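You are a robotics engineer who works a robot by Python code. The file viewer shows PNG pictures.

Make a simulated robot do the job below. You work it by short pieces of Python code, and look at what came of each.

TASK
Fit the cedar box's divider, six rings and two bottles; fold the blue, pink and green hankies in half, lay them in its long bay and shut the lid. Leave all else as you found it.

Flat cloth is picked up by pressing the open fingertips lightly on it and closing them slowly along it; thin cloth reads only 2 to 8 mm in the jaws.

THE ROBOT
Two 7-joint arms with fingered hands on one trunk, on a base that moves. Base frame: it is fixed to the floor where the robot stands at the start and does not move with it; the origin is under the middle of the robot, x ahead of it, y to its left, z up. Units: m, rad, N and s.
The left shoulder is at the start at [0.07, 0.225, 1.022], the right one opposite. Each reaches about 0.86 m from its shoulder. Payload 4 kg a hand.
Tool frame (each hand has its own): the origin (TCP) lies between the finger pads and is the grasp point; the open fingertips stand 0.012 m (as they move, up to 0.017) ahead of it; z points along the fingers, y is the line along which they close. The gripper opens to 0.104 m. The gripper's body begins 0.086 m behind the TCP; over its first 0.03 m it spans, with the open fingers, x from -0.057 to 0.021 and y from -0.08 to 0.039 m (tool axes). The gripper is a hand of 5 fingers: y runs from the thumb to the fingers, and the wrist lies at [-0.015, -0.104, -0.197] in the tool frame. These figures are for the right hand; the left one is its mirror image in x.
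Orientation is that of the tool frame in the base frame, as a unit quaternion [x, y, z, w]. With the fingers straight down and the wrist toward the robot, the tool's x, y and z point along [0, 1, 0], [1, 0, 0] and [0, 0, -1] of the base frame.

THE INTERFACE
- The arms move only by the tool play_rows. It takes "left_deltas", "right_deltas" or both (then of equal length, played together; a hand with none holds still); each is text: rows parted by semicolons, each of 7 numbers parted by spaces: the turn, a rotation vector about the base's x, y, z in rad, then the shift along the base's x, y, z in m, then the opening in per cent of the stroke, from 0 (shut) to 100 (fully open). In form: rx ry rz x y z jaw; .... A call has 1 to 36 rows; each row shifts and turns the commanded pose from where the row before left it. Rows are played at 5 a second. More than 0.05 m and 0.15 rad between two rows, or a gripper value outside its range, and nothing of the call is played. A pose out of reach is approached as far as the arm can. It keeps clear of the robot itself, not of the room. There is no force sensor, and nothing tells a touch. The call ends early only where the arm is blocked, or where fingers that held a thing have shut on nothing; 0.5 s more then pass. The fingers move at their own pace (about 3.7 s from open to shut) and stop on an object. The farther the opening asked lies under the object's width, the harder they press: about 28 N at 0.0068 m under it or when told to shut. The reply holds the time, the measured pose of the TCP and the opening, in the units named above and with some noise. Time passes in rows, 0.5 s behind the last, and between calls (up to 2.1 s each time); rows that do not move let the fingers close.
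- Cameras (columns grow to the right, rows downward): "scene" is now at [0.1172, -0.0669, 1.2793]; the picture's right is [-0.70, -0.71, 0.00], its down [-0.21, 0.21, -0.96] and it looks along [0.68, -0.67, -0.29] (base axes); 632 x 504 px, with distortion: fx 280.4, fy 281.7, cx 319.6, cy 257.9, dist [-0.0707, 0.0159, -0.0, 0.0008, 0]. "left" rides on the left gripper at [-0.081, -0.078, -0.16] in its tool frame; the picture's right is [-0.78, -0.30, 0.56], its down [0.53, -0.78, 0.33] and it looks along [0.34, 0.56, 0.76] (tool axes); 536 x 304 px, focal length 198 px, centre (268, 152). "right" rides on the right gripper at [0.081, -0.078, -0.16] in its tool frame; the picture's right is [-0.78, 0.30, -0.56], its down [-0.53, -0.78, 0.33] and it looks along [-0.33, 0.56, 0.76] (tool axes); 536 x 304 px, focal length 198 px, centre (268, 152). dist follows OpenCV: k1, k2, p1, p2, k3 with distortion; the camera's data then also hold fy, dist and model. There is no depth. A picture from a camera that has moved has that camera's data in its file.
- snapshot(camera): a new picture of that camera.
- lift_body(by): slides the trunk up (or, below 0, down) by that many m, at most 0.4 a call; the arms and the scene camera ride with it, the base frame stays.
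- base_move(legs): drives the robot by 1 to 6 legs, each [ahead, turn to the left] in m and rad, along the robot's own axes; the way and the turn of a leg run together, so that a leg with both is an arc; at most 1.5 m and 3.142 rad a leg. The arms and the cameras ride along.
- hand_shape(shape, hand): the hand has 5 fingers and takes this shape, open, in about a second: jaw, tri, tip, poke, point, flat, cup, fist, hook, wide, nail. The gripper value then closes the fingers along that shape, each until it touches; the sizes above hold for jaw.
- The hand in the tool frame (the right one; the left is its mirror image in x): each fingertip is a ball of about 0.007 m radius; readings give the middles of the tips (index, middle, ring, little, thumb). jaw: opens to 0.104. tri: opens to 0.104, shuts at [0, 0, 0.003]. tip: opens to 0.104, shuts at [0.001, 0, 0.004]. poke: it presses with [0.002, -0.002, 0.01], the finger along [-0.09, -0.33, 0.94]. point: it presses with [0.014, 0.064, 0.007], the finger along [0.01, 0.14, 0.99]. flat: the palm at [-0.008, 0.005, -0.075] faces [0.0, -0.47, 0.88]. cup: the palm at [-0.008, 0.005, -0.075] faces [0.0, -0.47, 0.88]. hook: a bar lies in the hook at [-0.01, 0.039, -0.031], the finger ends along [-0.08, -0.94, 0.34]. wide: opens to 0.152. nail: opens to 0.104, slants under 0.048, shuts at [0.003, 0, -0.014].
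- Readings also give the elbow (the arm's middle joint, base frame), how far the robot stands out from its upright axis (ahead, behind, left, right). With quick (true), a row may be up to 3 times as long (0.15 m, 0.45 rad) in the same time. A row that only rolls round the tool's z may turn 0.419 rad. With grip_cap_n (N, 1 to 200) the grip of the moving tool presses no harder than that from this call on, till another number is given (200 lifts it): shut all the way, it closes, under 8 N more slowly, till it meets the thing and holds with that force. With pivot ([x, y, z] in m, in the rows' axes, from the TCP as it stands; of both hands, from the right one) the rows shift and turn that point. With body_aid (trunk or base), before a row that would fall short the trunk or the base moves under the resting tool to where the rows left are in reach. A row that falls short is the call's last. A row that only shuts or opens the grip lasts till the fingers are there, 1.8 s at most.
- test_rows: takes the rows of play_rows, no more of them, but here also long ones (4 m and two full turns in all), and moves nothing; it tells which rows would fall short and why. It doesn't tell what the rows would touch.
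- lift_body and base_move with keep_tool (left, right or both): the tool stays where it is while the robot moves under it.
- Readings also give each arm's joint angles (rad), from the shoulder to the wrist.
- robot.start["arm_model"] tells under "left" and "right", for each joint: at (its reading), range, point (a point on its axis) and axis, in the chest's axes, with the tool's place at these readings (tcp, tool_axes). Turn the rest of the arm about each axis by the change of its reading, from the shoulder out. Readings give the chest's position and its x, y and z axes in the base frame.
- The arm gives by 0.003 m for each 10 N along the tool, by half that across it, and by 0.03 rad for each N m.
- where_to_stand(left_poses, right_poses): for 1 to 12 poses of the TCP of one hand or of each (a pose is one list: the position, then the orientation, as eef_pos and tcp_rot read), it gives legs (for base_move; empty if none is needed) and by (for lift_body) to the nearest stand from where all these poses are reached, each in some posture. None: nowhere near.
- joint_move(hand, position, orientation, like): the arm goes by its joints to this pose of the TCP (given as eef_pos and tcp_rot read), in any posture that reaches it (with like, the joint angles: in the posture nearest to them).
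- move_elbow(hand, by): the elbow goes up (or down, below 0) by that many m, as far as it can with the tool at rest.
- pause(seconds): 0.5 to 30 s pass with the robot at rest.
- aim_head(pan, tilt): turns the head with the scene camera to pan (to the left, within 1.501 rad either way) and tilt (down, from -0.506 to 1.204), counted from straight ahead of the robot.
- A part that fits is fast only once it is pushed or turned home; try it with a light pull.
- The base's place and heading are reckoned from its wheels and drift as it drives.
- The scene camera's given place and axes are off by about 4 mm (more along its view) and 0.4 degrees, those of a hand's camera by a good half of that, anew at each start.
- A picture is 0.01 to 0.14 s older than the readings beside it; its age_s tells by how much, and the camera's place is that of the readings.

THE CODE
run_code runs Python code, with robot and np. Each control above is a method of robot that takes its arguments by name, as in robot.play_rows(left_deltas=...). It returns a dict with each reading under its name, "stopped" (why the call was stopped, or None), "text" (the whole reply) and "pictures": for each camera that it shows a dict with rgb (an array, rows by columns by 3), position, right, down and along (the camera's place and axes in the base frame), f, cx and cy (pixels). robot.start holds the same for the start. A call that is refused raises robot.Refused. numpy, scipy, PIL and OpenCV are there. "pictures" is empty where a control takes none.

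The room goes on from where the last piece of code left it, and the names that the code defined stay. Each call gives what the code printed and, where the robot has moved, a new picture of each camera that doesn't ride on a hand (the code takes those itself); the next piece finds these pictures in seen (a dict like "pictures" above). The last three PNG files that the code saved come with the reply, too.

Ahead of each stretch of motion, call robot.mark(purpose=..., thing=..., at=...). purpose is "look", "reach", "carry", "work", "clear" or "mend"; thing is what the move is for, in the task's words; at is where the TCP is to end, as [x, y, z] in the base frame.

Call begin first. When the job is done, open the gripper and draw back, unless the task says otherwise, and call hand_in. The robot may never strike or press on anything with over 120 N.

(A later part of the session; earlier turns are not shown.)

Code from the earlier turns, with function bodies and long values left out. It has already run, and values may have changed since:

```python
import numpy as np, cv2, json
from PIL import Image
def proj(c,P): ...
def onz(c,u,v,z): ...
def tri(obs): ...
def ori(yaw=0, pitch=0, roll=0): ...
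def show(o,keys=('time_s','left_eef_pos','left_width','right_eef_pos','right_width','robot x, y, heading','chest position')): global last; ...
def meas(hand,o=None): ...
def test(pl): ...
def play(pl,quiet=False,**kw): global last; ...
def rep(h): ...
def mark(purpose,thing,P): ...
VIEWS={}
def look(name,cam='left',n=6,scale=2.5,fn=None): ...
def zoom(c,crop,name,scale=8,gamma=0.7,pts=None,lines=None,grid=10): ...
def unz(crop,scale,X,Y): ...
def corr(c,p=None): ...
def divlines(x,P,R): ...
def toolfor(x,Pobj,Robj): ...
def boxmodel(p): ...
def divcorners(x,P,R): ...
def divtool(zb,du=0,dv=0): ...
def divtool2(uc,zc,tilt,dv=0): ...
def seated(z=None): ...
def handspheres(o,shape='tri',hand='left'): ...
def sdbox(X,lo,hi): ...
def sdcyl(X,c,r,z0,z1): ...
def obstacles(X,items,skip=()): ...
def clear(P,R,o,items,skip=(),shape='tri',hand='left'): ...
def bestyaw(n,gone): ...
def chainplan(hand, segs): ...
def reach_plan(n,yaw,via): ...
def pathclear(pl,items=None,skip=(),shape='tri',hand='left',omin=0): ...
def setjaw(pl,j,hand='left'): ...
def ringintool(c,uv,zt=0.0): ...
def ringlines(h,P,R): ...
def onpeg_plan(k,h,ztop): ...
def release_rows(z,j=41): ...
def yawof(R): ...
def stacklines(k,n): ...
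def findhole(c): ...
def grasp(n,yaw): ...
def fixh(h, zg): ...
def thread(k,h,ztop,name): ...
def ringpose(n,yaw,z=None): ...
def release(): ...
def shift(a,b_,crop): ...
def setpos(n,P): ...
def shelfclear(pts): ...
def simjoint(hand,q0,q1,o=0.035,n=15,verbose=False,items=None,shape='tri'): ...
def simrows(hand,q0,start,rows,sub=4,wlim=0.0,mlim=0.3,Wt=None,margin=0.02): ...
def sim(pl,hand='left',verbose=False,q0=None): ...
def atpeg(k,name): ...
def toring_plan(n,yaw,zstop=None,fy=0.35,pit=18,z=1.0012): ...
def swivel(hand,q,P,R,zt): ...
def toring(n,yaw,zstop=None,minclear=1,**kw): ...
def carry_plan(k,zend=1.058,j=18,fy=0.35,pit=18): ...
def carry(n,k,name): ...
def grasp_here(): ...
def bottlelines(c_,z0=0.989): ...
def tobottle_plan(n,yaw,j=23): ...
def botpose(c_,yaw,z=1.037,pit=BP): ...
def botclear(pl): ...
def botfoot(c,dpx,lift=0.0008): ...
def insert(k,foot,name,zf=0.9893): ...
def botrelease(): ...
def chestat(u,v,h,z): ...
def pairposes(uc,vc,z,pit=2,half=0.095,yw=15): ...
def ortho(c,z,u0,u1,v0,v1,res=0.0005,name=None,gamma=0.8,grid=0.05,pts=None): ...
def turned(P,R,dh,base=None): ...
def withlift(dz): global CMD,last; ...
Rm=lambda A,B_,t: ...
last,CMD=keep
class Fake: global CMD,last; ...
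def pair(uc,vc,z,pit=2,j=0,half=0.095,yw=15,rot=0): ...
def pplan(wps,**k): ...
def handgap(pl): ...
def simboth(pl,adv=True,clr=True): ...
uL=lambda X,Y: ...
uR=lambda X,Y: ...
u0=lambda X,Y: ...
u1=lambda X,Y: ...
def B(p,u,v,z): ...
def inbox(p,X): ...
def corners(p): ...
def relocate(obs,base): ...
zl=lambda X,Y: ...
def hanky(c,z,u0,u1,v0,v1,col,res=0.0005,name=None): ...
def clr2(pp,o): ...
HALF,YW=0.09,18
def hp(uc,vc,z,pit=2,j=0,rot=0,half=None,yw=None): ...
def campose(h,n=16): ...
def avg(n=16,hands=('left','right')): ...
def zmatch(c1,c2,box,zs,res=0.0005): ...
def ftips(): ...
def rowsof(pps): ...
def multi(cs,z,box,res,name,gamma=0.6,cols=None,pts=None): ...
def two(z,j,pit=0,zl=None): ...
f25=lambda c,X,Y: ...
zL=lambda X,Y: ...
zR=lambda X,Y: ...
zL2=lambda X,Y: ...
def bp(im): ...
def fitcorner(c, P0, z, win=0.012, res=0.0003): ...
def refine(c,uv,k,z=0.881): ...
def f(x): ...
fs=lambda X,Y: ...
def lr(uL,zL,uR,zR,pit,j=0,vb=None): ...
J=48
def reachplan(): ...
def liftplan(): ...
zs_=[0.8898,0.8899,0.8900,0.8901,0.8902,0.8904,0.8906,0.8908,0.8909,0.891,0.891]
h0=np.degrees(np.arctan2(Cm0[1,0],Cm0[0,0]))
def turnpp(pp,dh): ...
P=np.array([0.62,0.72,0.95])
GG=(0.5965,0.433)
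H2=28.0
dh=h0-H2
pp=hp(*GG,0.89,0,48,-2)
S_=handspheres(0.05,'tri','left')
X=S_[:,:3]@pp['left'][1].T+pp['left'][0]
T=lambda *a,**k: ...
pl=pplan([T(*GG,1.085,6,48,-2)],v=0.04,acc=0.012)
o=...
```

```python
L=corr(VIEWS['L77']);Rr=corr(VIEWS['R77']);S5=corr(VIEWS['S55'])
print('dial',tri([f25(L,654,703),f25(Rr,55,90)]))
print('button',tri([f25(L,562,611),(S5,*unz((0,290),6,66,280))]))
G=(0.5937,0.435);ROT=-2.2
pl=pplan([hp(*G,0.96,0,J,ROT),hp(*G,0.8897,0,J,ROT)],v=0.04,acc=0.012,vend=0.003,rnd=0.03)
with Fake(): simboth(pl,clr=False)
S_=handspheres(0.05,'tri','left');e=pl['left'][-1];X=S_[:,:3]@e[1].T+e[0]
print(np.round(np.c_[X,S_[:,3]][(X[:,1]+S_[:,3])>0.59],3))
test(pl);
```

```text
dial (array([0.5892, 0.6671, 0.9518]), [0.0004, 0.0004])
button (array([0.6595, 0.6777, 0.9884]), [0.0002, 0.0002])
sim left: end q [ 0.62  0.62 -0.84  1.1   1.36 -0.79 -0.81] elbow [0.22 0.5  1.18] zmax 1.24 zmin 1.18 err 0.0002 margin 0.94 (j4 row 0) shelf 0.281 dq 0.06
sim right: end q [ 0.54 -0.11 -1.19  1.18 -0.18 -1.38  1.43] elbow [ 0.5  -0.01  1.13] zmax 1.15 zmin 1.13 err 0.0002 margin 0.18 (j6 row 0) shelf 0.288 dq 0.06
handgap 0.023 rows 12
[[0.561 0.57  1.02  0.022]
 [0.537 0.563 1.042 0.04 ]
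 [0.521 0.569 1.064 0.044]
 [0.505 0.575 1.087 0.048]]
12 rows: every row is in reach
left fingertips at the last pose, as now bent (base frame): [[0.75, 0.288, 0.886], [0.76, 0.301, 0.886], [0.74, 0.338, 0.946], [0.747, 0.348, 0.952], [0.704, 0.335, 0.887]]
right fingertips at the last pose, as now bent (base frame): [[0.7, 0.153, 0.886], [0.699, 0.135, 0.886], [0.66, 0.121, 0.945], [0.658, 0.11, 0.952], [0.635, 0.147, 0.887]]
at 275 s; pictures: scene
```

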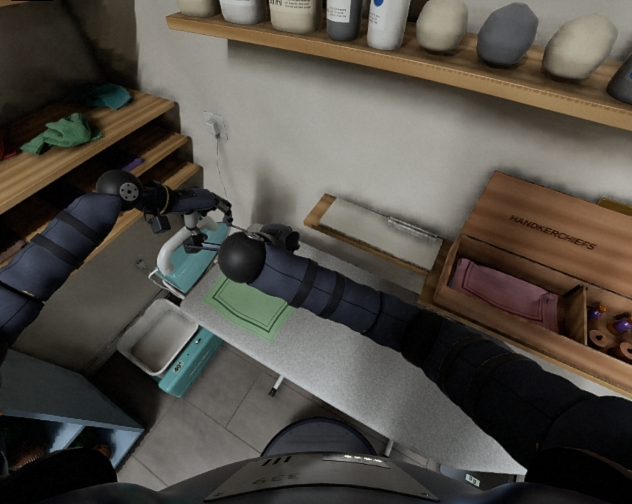

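```python
mark('reach','green hanky',pl['left'][-1][0])
o=play(pl,grip_cap_n=5);ftips()
c=look('L78','left',8,fn=False);r=look('R78','right',8,fn=False)
multi([corr(c),corr(r)],0.881,(0.45,0.73,0.29,0.58),0.0004,'oo.png')
```

```text
t=277.5 left: P [0.5975 0.5241 0.8914] err mm [ 0.3 -0.8  1.7] rot err deg [-0.1 -0.2 -0. ] w 0.0492 elbow [0.219 0.497 1.183] q [0.614, 0.621, -0.831, 1.101, 1.363, -0.789, -0.819] chest z 1.4014
t=277.5 right: P [0.5903 0.3451 0.8913] err mm [0.  0.  1.6] rot err deg [ 0.3 -0.   0.3] w 0.0498 elbow [0.551 0.006 1.163] q [0.754, -0.059, -1.513, 1.187, 0.11, -1.384, 1.658] chest z 1.4014
left tips z [0.8872 0.887  0.8881] tool mm [[-8.0, 32.0, 4.3], [9.3, 30.4, 4.5], [1.5, -33.0, 3.2]]
right tips z [0.8874 0.8874 0.8879] tool mm [[9.2, 31.7, 4.0], [-9.0, 32.2, 3.9], [0.1, -32.3, 3.4]]
at 277 s; pictures: scene, oo.png
```

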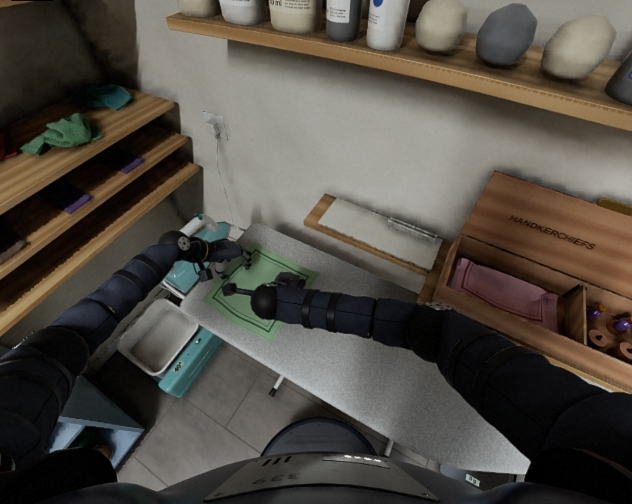

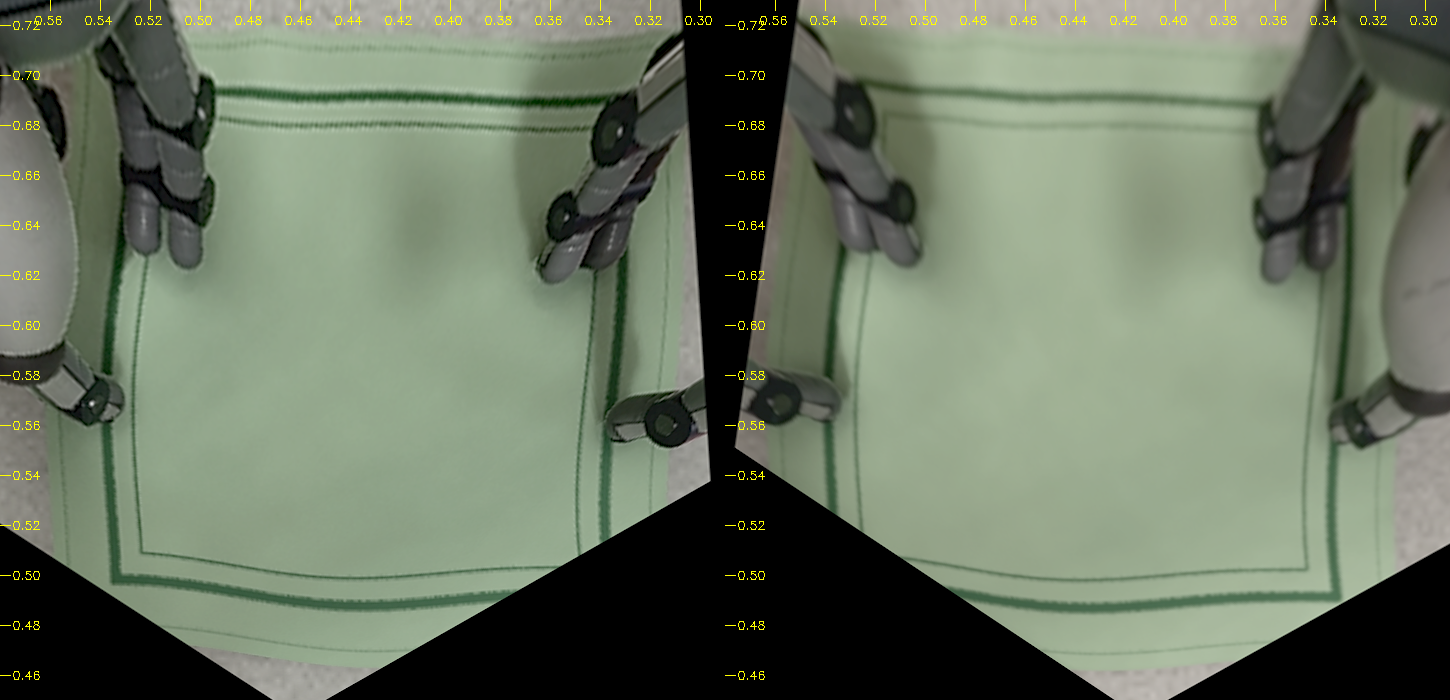

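```python
pl=rowsof([hp(*G,z-0.0003,0,0,ROT) for z in zs_])
mark('work','green hanky',pl['left'][-1][0])
o=play(pl,grip_cap_n=5);ftips()
c=look('L79','left',8);r=look('R79','right',8)
multi([corr(c),corr(r)],0.881,(0.45,0.73,0.29,0.58),0.0004,'oo.png')
```

```text
t=282.2 left: P [0.5976 0.5242 0.8932] err mm [ 0.4 -0.7  2.5] rot err deg [-0.1  0.1 -0. ] w 0.0 elbow [0.22  0.497 1.184] q [0.62, 0.621, -0.834, 1.103, 1.358, -0.798, -0.808] chest z 1.4013
t=282.2 right: P [0.5904 0.3449 0.8925] err mm [ 0.2 -0.1  1.8] rot err deg [ 0.3 -0.   0.3] w 0.0 elbow [0.552 0.005 1.163] q [0.756, -0.058, -1.511, 1.19, 0.11, -1.388, 1.656] chest z 1.4013
left tips z [0.8893 0.8875 0.8891] tool mm [[-8.6, 0.5, 3.9], [7.8, 1.2, 5.7], [0.1, -8.7, 4.1]]
right tips z [0.8883 0.8865 0.8884] tool mm [[10.3, 1.8, 4.2], [-9.9, 3.5, 6.0], [0.4, -11.2, 4.1]]
at 282 s; pictures: scene, L79.png, R79.png, oo.png
```

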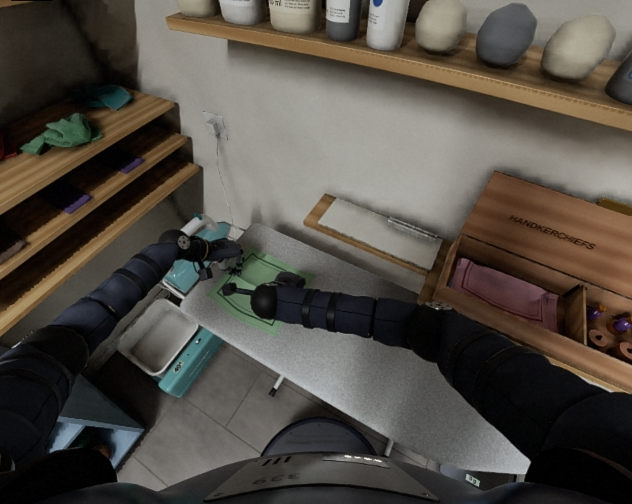

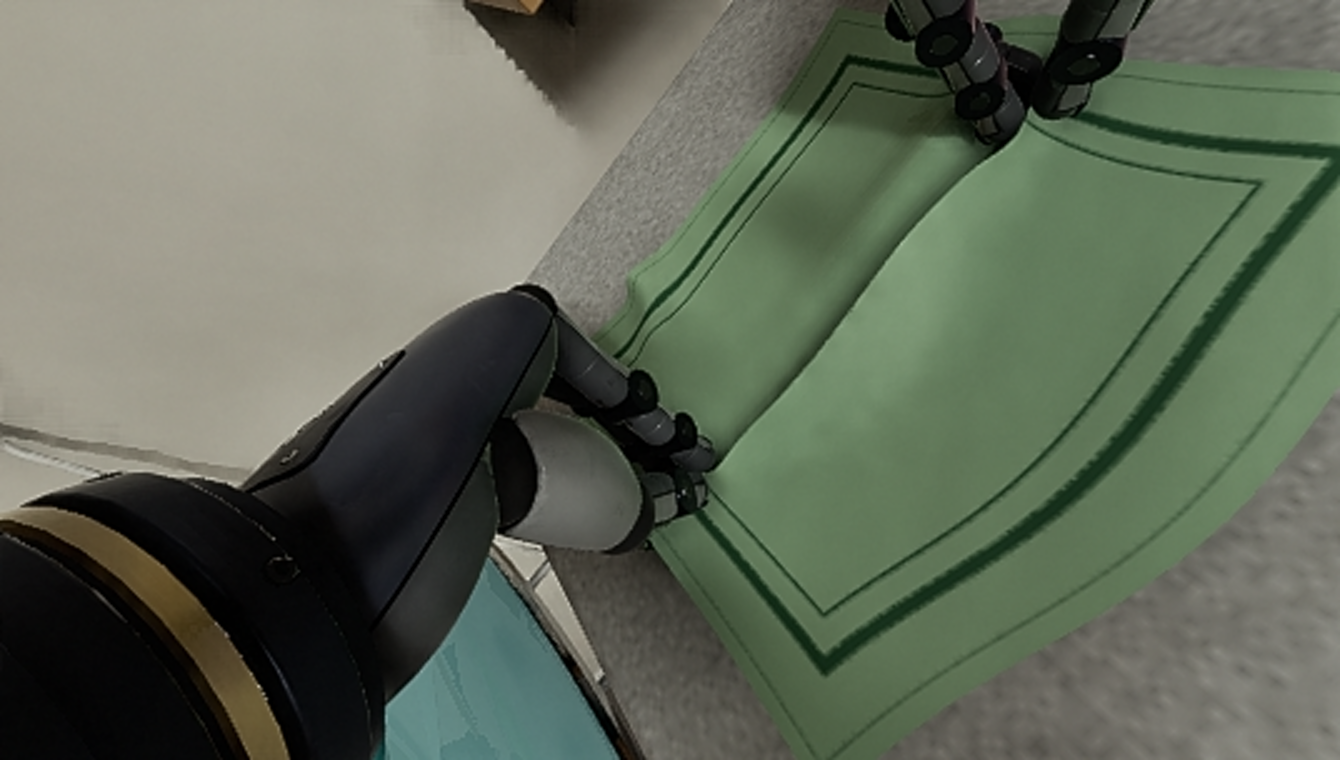

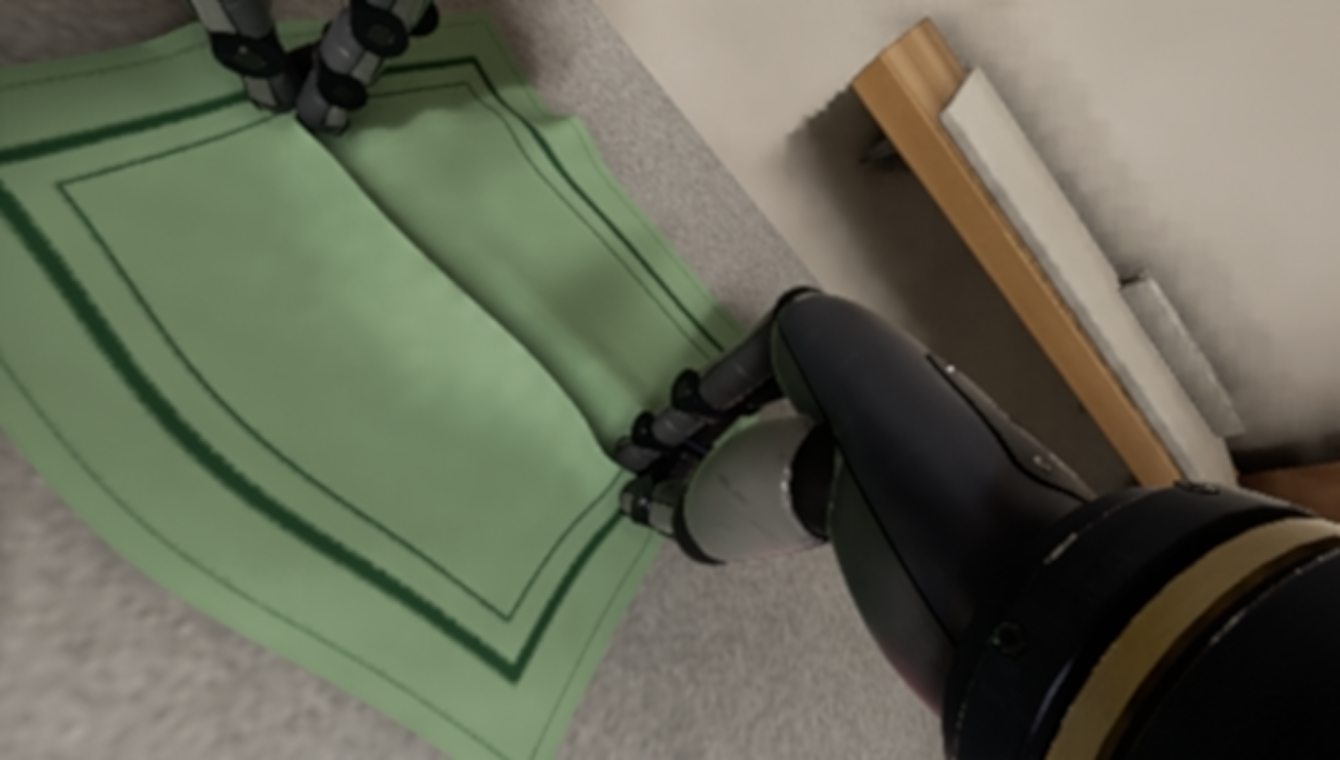

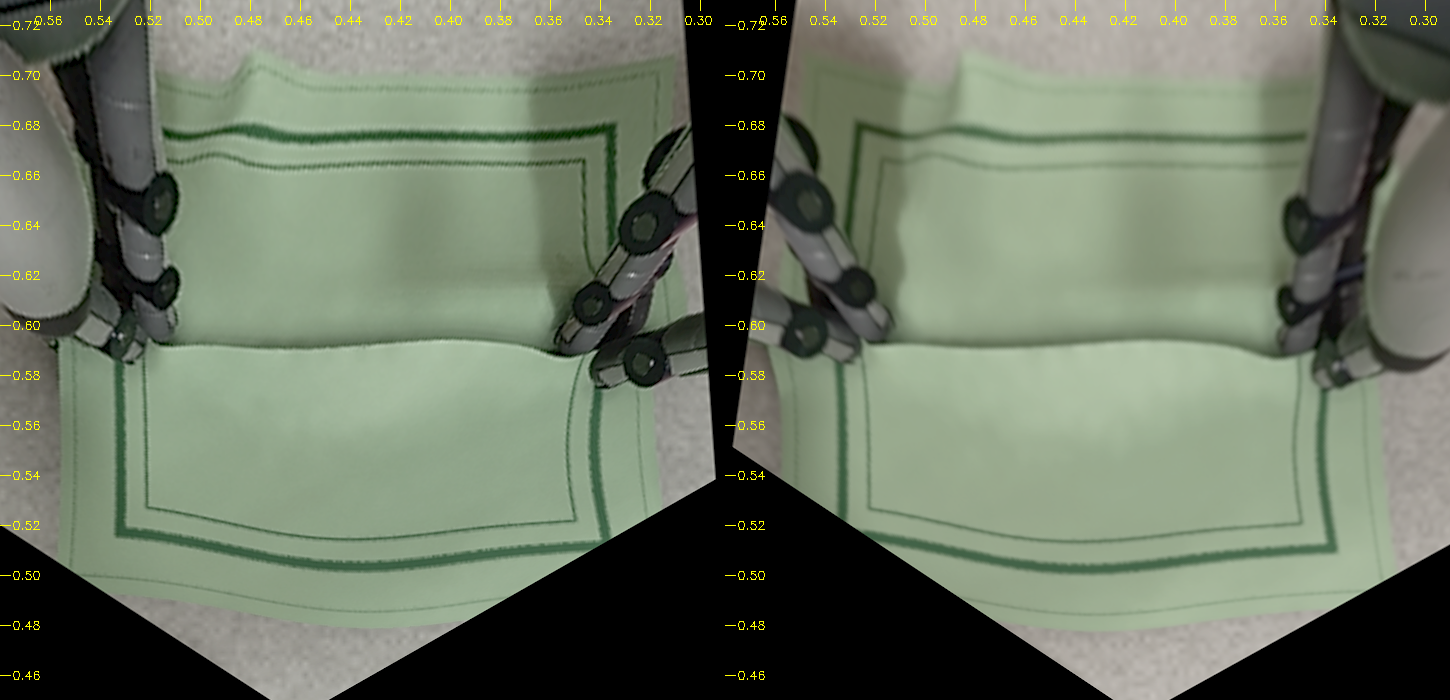

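```python
c=look('L79','left',16,fn=False);r=look('R79','right',16,fn=False)
def pairzoom(cs,crop,name,scale=7,gamma=0.5):
    ims=[]
    for c_ in cs:
        zoom(c_,crop,'/tmp/_z.bmp',scale,gamma);ims.append(np.array(Image.open('/tmp/_z.bmp')))
    Image.fromarray(np.hstack(ims)).save(name)
pairzoom([VIEWS['L72'],c],(360,0,460,90),'z1.png');pairzoom([VIEWS['R72'],r],(75,0,175,90),'z2.png');pairzoom([VIEWS['L72'],c],(235,145,335,235),'z3.png')
```

```text
at 282 s; pictures: z1.png, z2.png, z3.png
```

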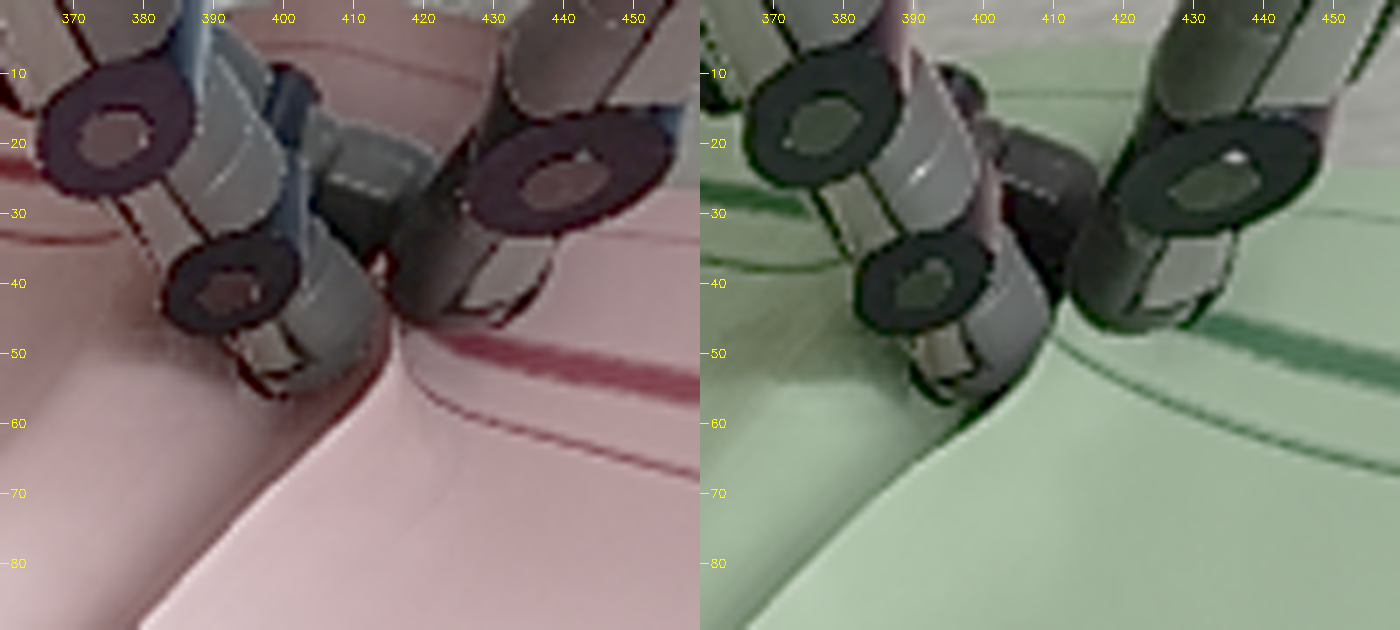

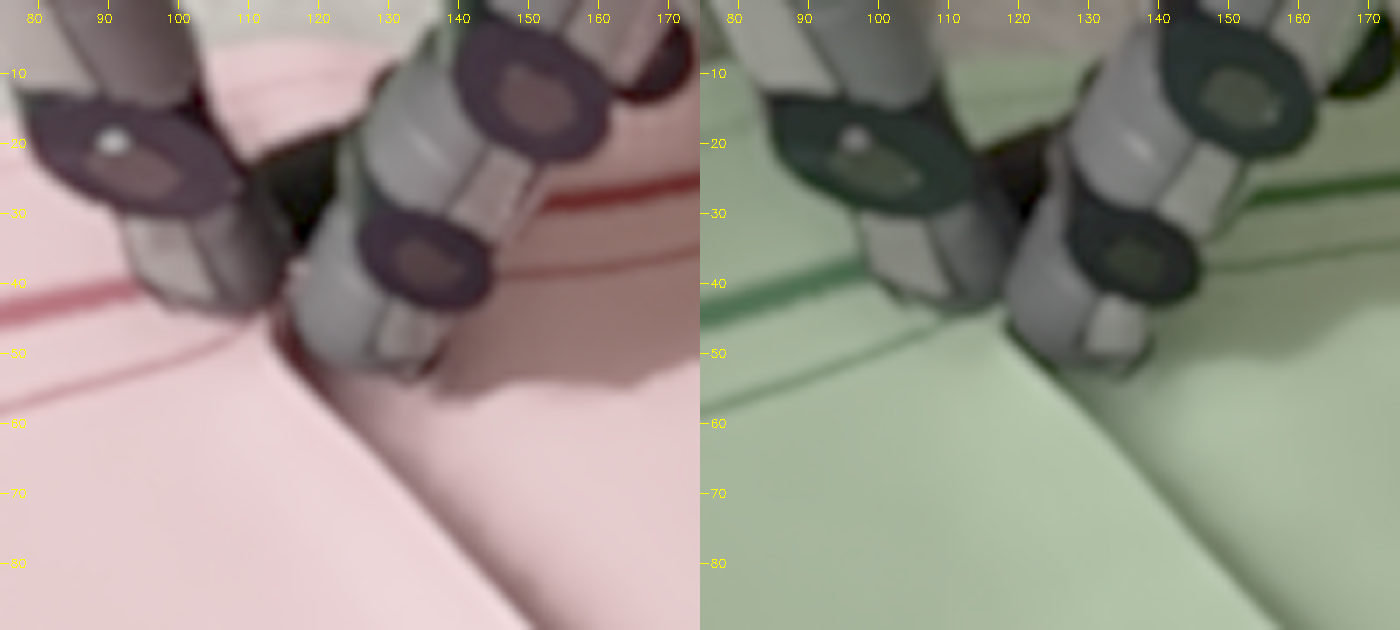

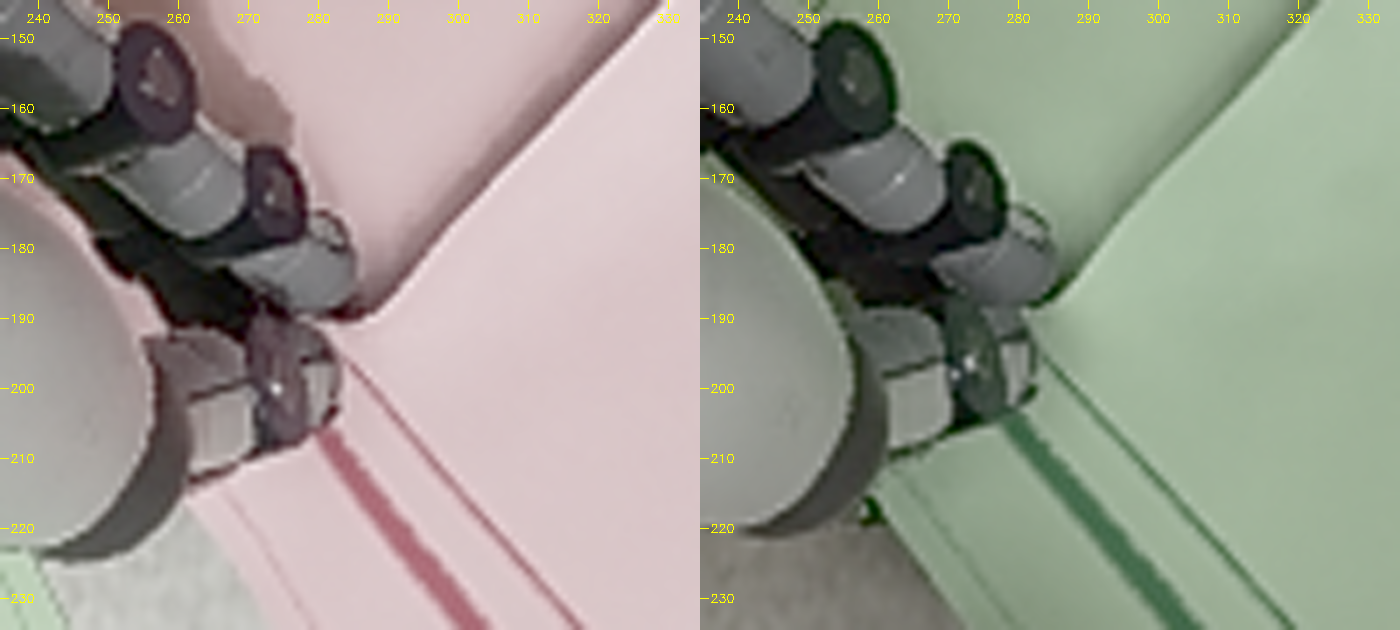

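```python
pl=rowsof([hp(*G,z,0,0,ROT) for z in (0.8925,0.896,0.901,0.908,0.915,0.921)])
mark('work','green hanky',pl['left'][-1][0])
o=play(pl,grip_cap_n=7);ftips()
c=look('L80','left',8);r=look('R80','right',8)
multi([corr(c),corr(r)],0.881,(0.45,0.73,0.29,0.58),0.0004,'oo.png')
```

```text
t=283.9 left: P [0.5974 0.5251 0.921 ] err mm [0.2 0.2 0. ] rot err deg [-0.1  0.1 -0. ] w 0.0 elbow [0.212 0.507 1.193] q [0.632, 0.67, -0.829, 1.201, 1.33, -0.838, -0.724] chest z 1.4013
t=283.9 right: P [0.5907 0.3446 0.9209] err mm [ 0.5 -0.5 -0.1] rot err deg [0.2 0.1 0.3] w 0.0 elbow [0.561 0.001 1.168] q [0.778, -0.035, -1.48, 1.286, 0.129, -1.466, 1.628] chest z 1.4013
left tips z [0.9167 0.9167 0.9183] tool mm [[-8.4, 3.1, 4.3], [7.9, 1.9, 4.3], [-0.2, -5.0, 2.7]]
right tips z [0.9167 0.9149 0.9168] tool mm [[10.3, 1.8, 4.2], [-9.9, 3.5, 6.0], [0.4, -11.2, 4.1]]
at 284 s; pictures: scene, L80.png, R80.png, oo.png
```

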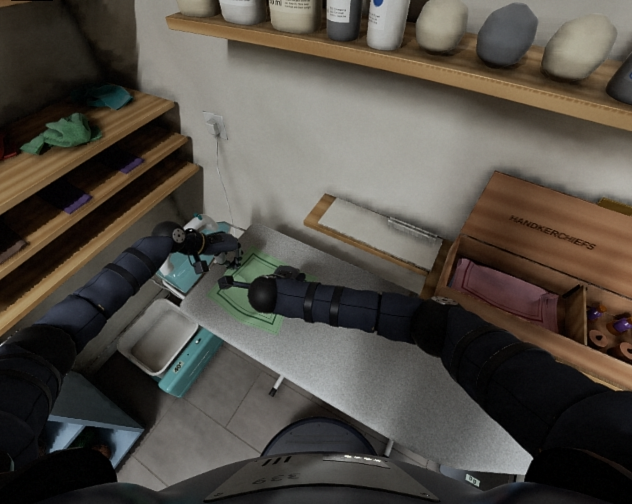

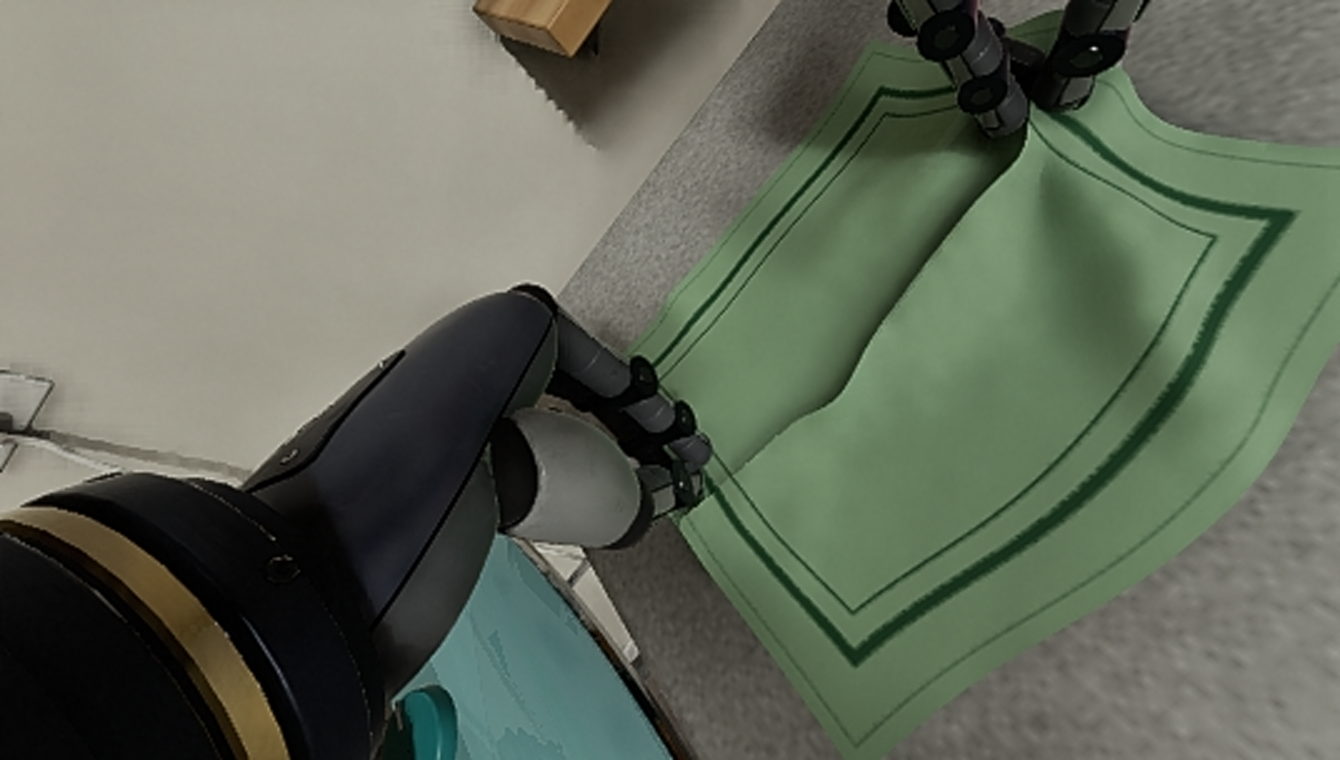

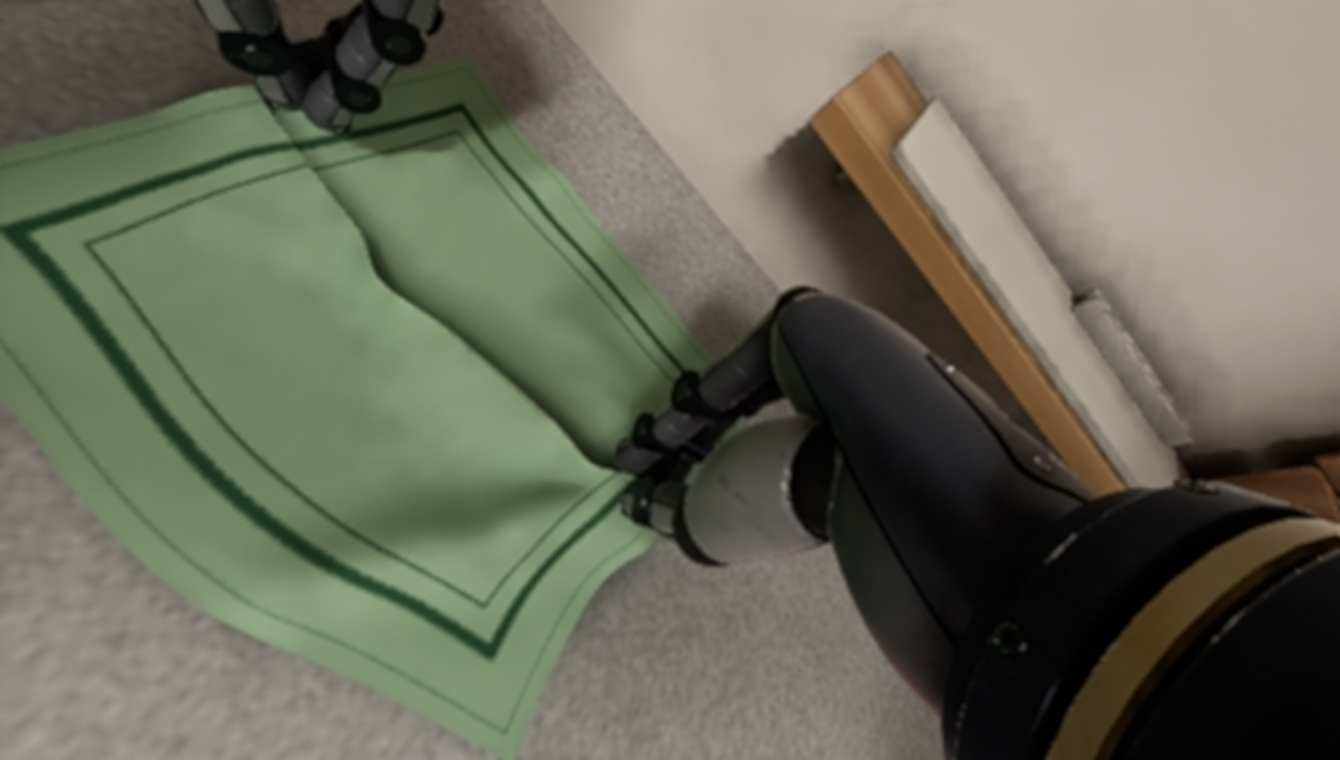

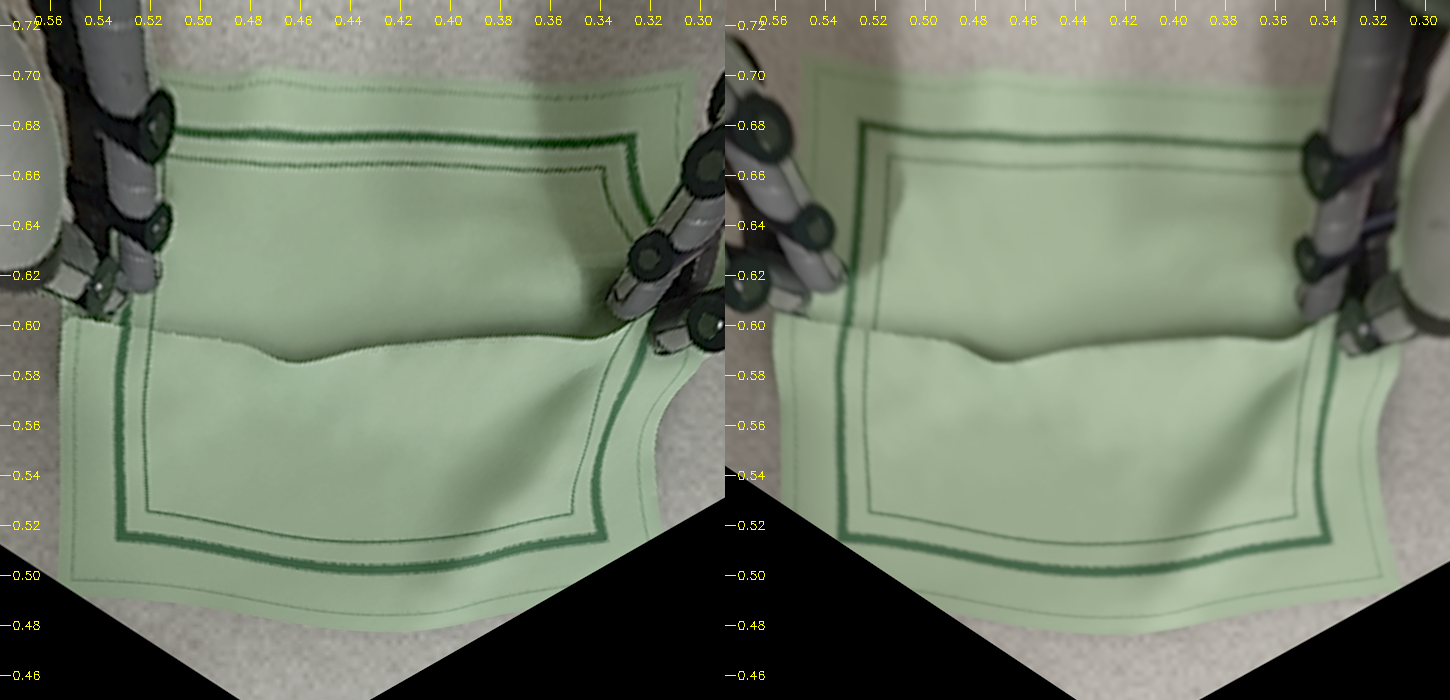

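```python
GL=np.array([0.597,0.5235]);RLf=ori(-YW+ROT,0)
rows=[(np.r_[GL,z],RLf,j) for z,j in ((0.919,31),(0.915,31),(0.910,31),(0.905,31),(0.900,31),(0.896,31),(0.8925,31),(0.8897,31),(0.8897,31))]
rows+=[(np.r_[GL,z],RLf,64) for z in np.linspace(0.8896,0.8892,8)]
pl={'left':rows}
mark('mend','green hanky',rows[-1][0])
o=play(pl,grip_cap_n=5);ftips()
c=look('L81','left',8);r=look('R81','right',8)
multi([corr(c),corr(r)],0.881,(0.45,0.73,0.29,0.58),0.0004,'oo.png')
```

```text
t=287.9 left: P [0.5977 0.5224 0.8916] err mm [ 0.7 -1.1  2.4] rot err deg [-0.2 -0.2 -0.1] w 0.0658 elbow [0.218 0.496 1.182] q [0.611, 0.618, -0.824, 1.105, 1.354, -0.794, -0.813] chest z 1.4013
left tips z [0.8877 0.888  0.8881] tool mm [[-8.5, 39.6, 4.1], [9.5, 39.9, 3.8], [0.1, -40.7, 3.3]]
right tips z [0.917  0.9152 0.9171] tool mm [[10.3, 1.8, 4.2], [-9.9, 3.5, 6.0], [0.4, -11.2, 4.1]]
at 288 s; pictures: scene, L81.png, R81.png, oo.png
```

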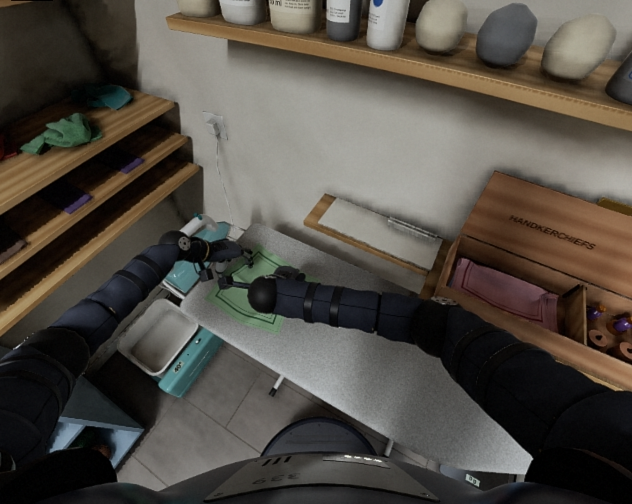

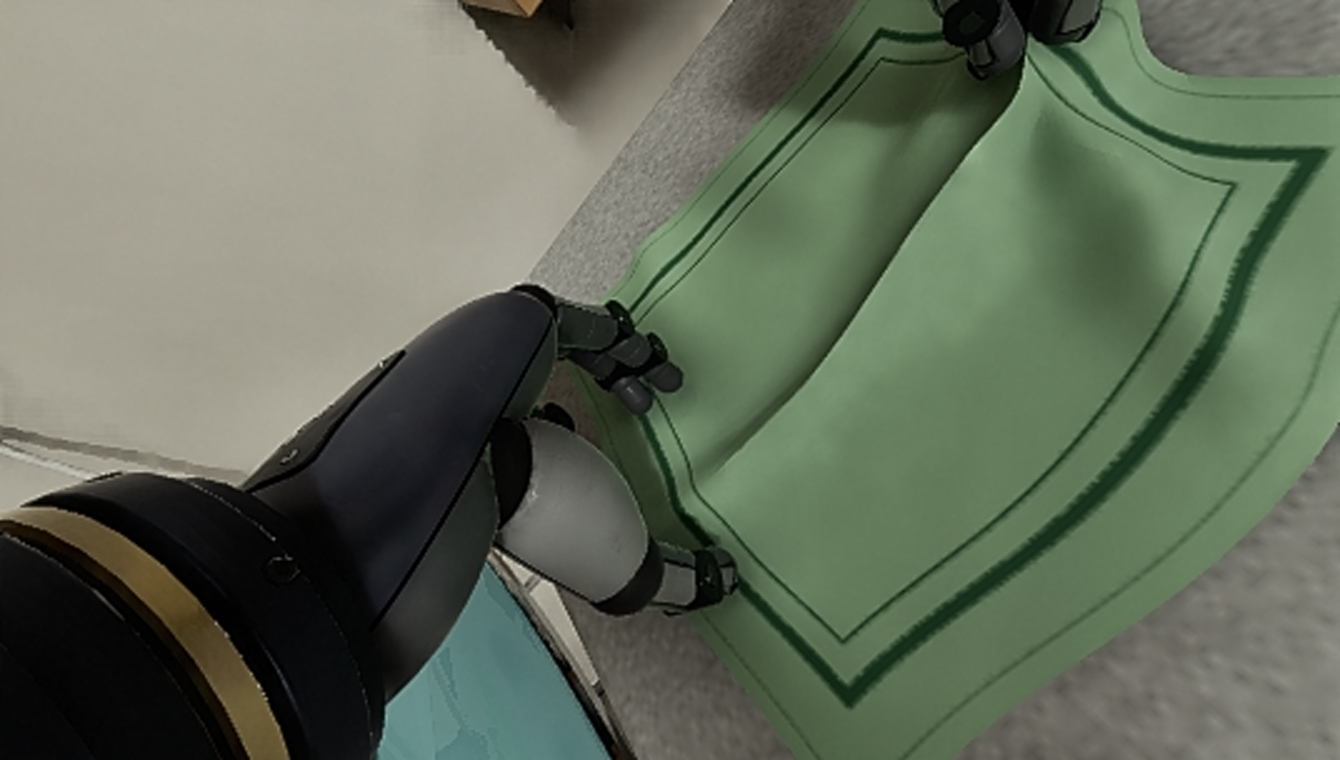

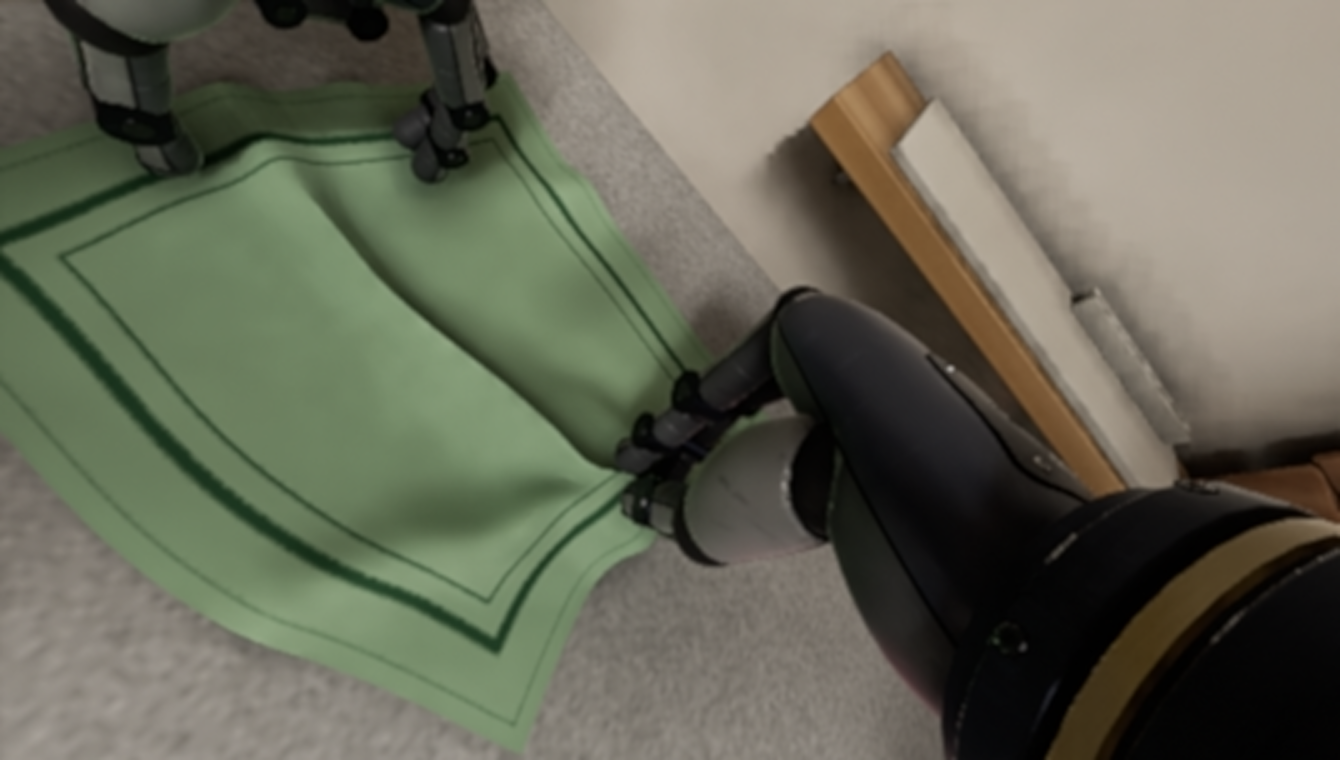

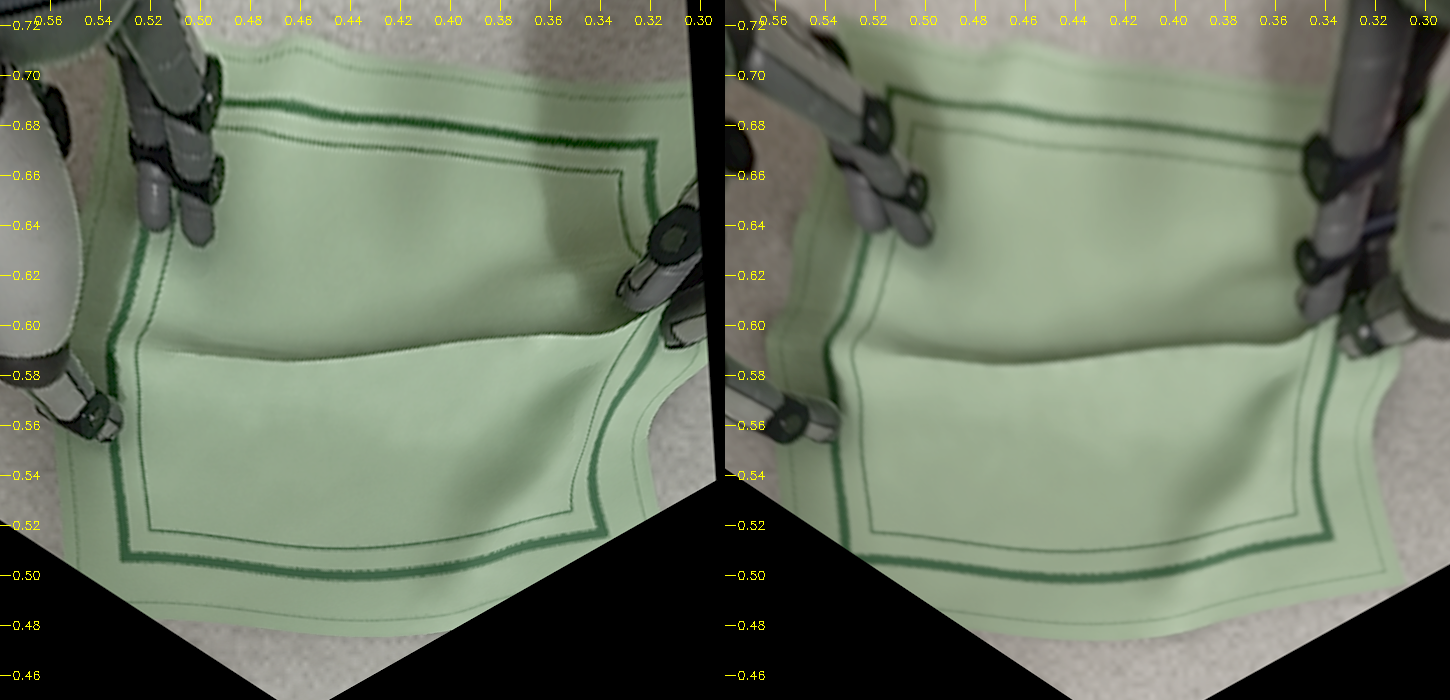

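```python
rows=[(np.r_[GL,z],RLf,0) for z in np.r_[np.linspace(0.8895,0.891,12),0.891,0.891]]
mark('mend','green hanky',rows[-1][0])
o=play({'left':rows},grip_cap_n=5);ftips()
c=look('L82','left',12);r=look('R82','right',12)
multi([corr(c),corr(r)],0.881,(0.45,0.73,0.29,0.58),0.0004,'oo.png')
```

```text
t=293.9 left: P [0.5969 0.523  0.8919] err mm [-0.1 -0.5  0.9] rot err deg [-0.1  0.1 -0. ] w 0.0 elbow [0.218 0.496 1.182] q [0.613, 0.62, -0.827, 1.107, 1.347, -0.798, -0.805] chest z 1.4013
left tips z [0.8885 0.8878 0.8895] tool mm [[-8.1, -1.1, 3.4], [9.7, 5.1, 4.1], [0.8, -7.6, 2.4]]
right tips z [0.917  0.9152 0.9171] tool mm [[10.3, 1.8, 4.2], [-9.9, 3.5, 6.0], [0.4, -11.2, 4.1]]
at 294 s; pictures: scene, L82.png, R82.png, oo.png
```

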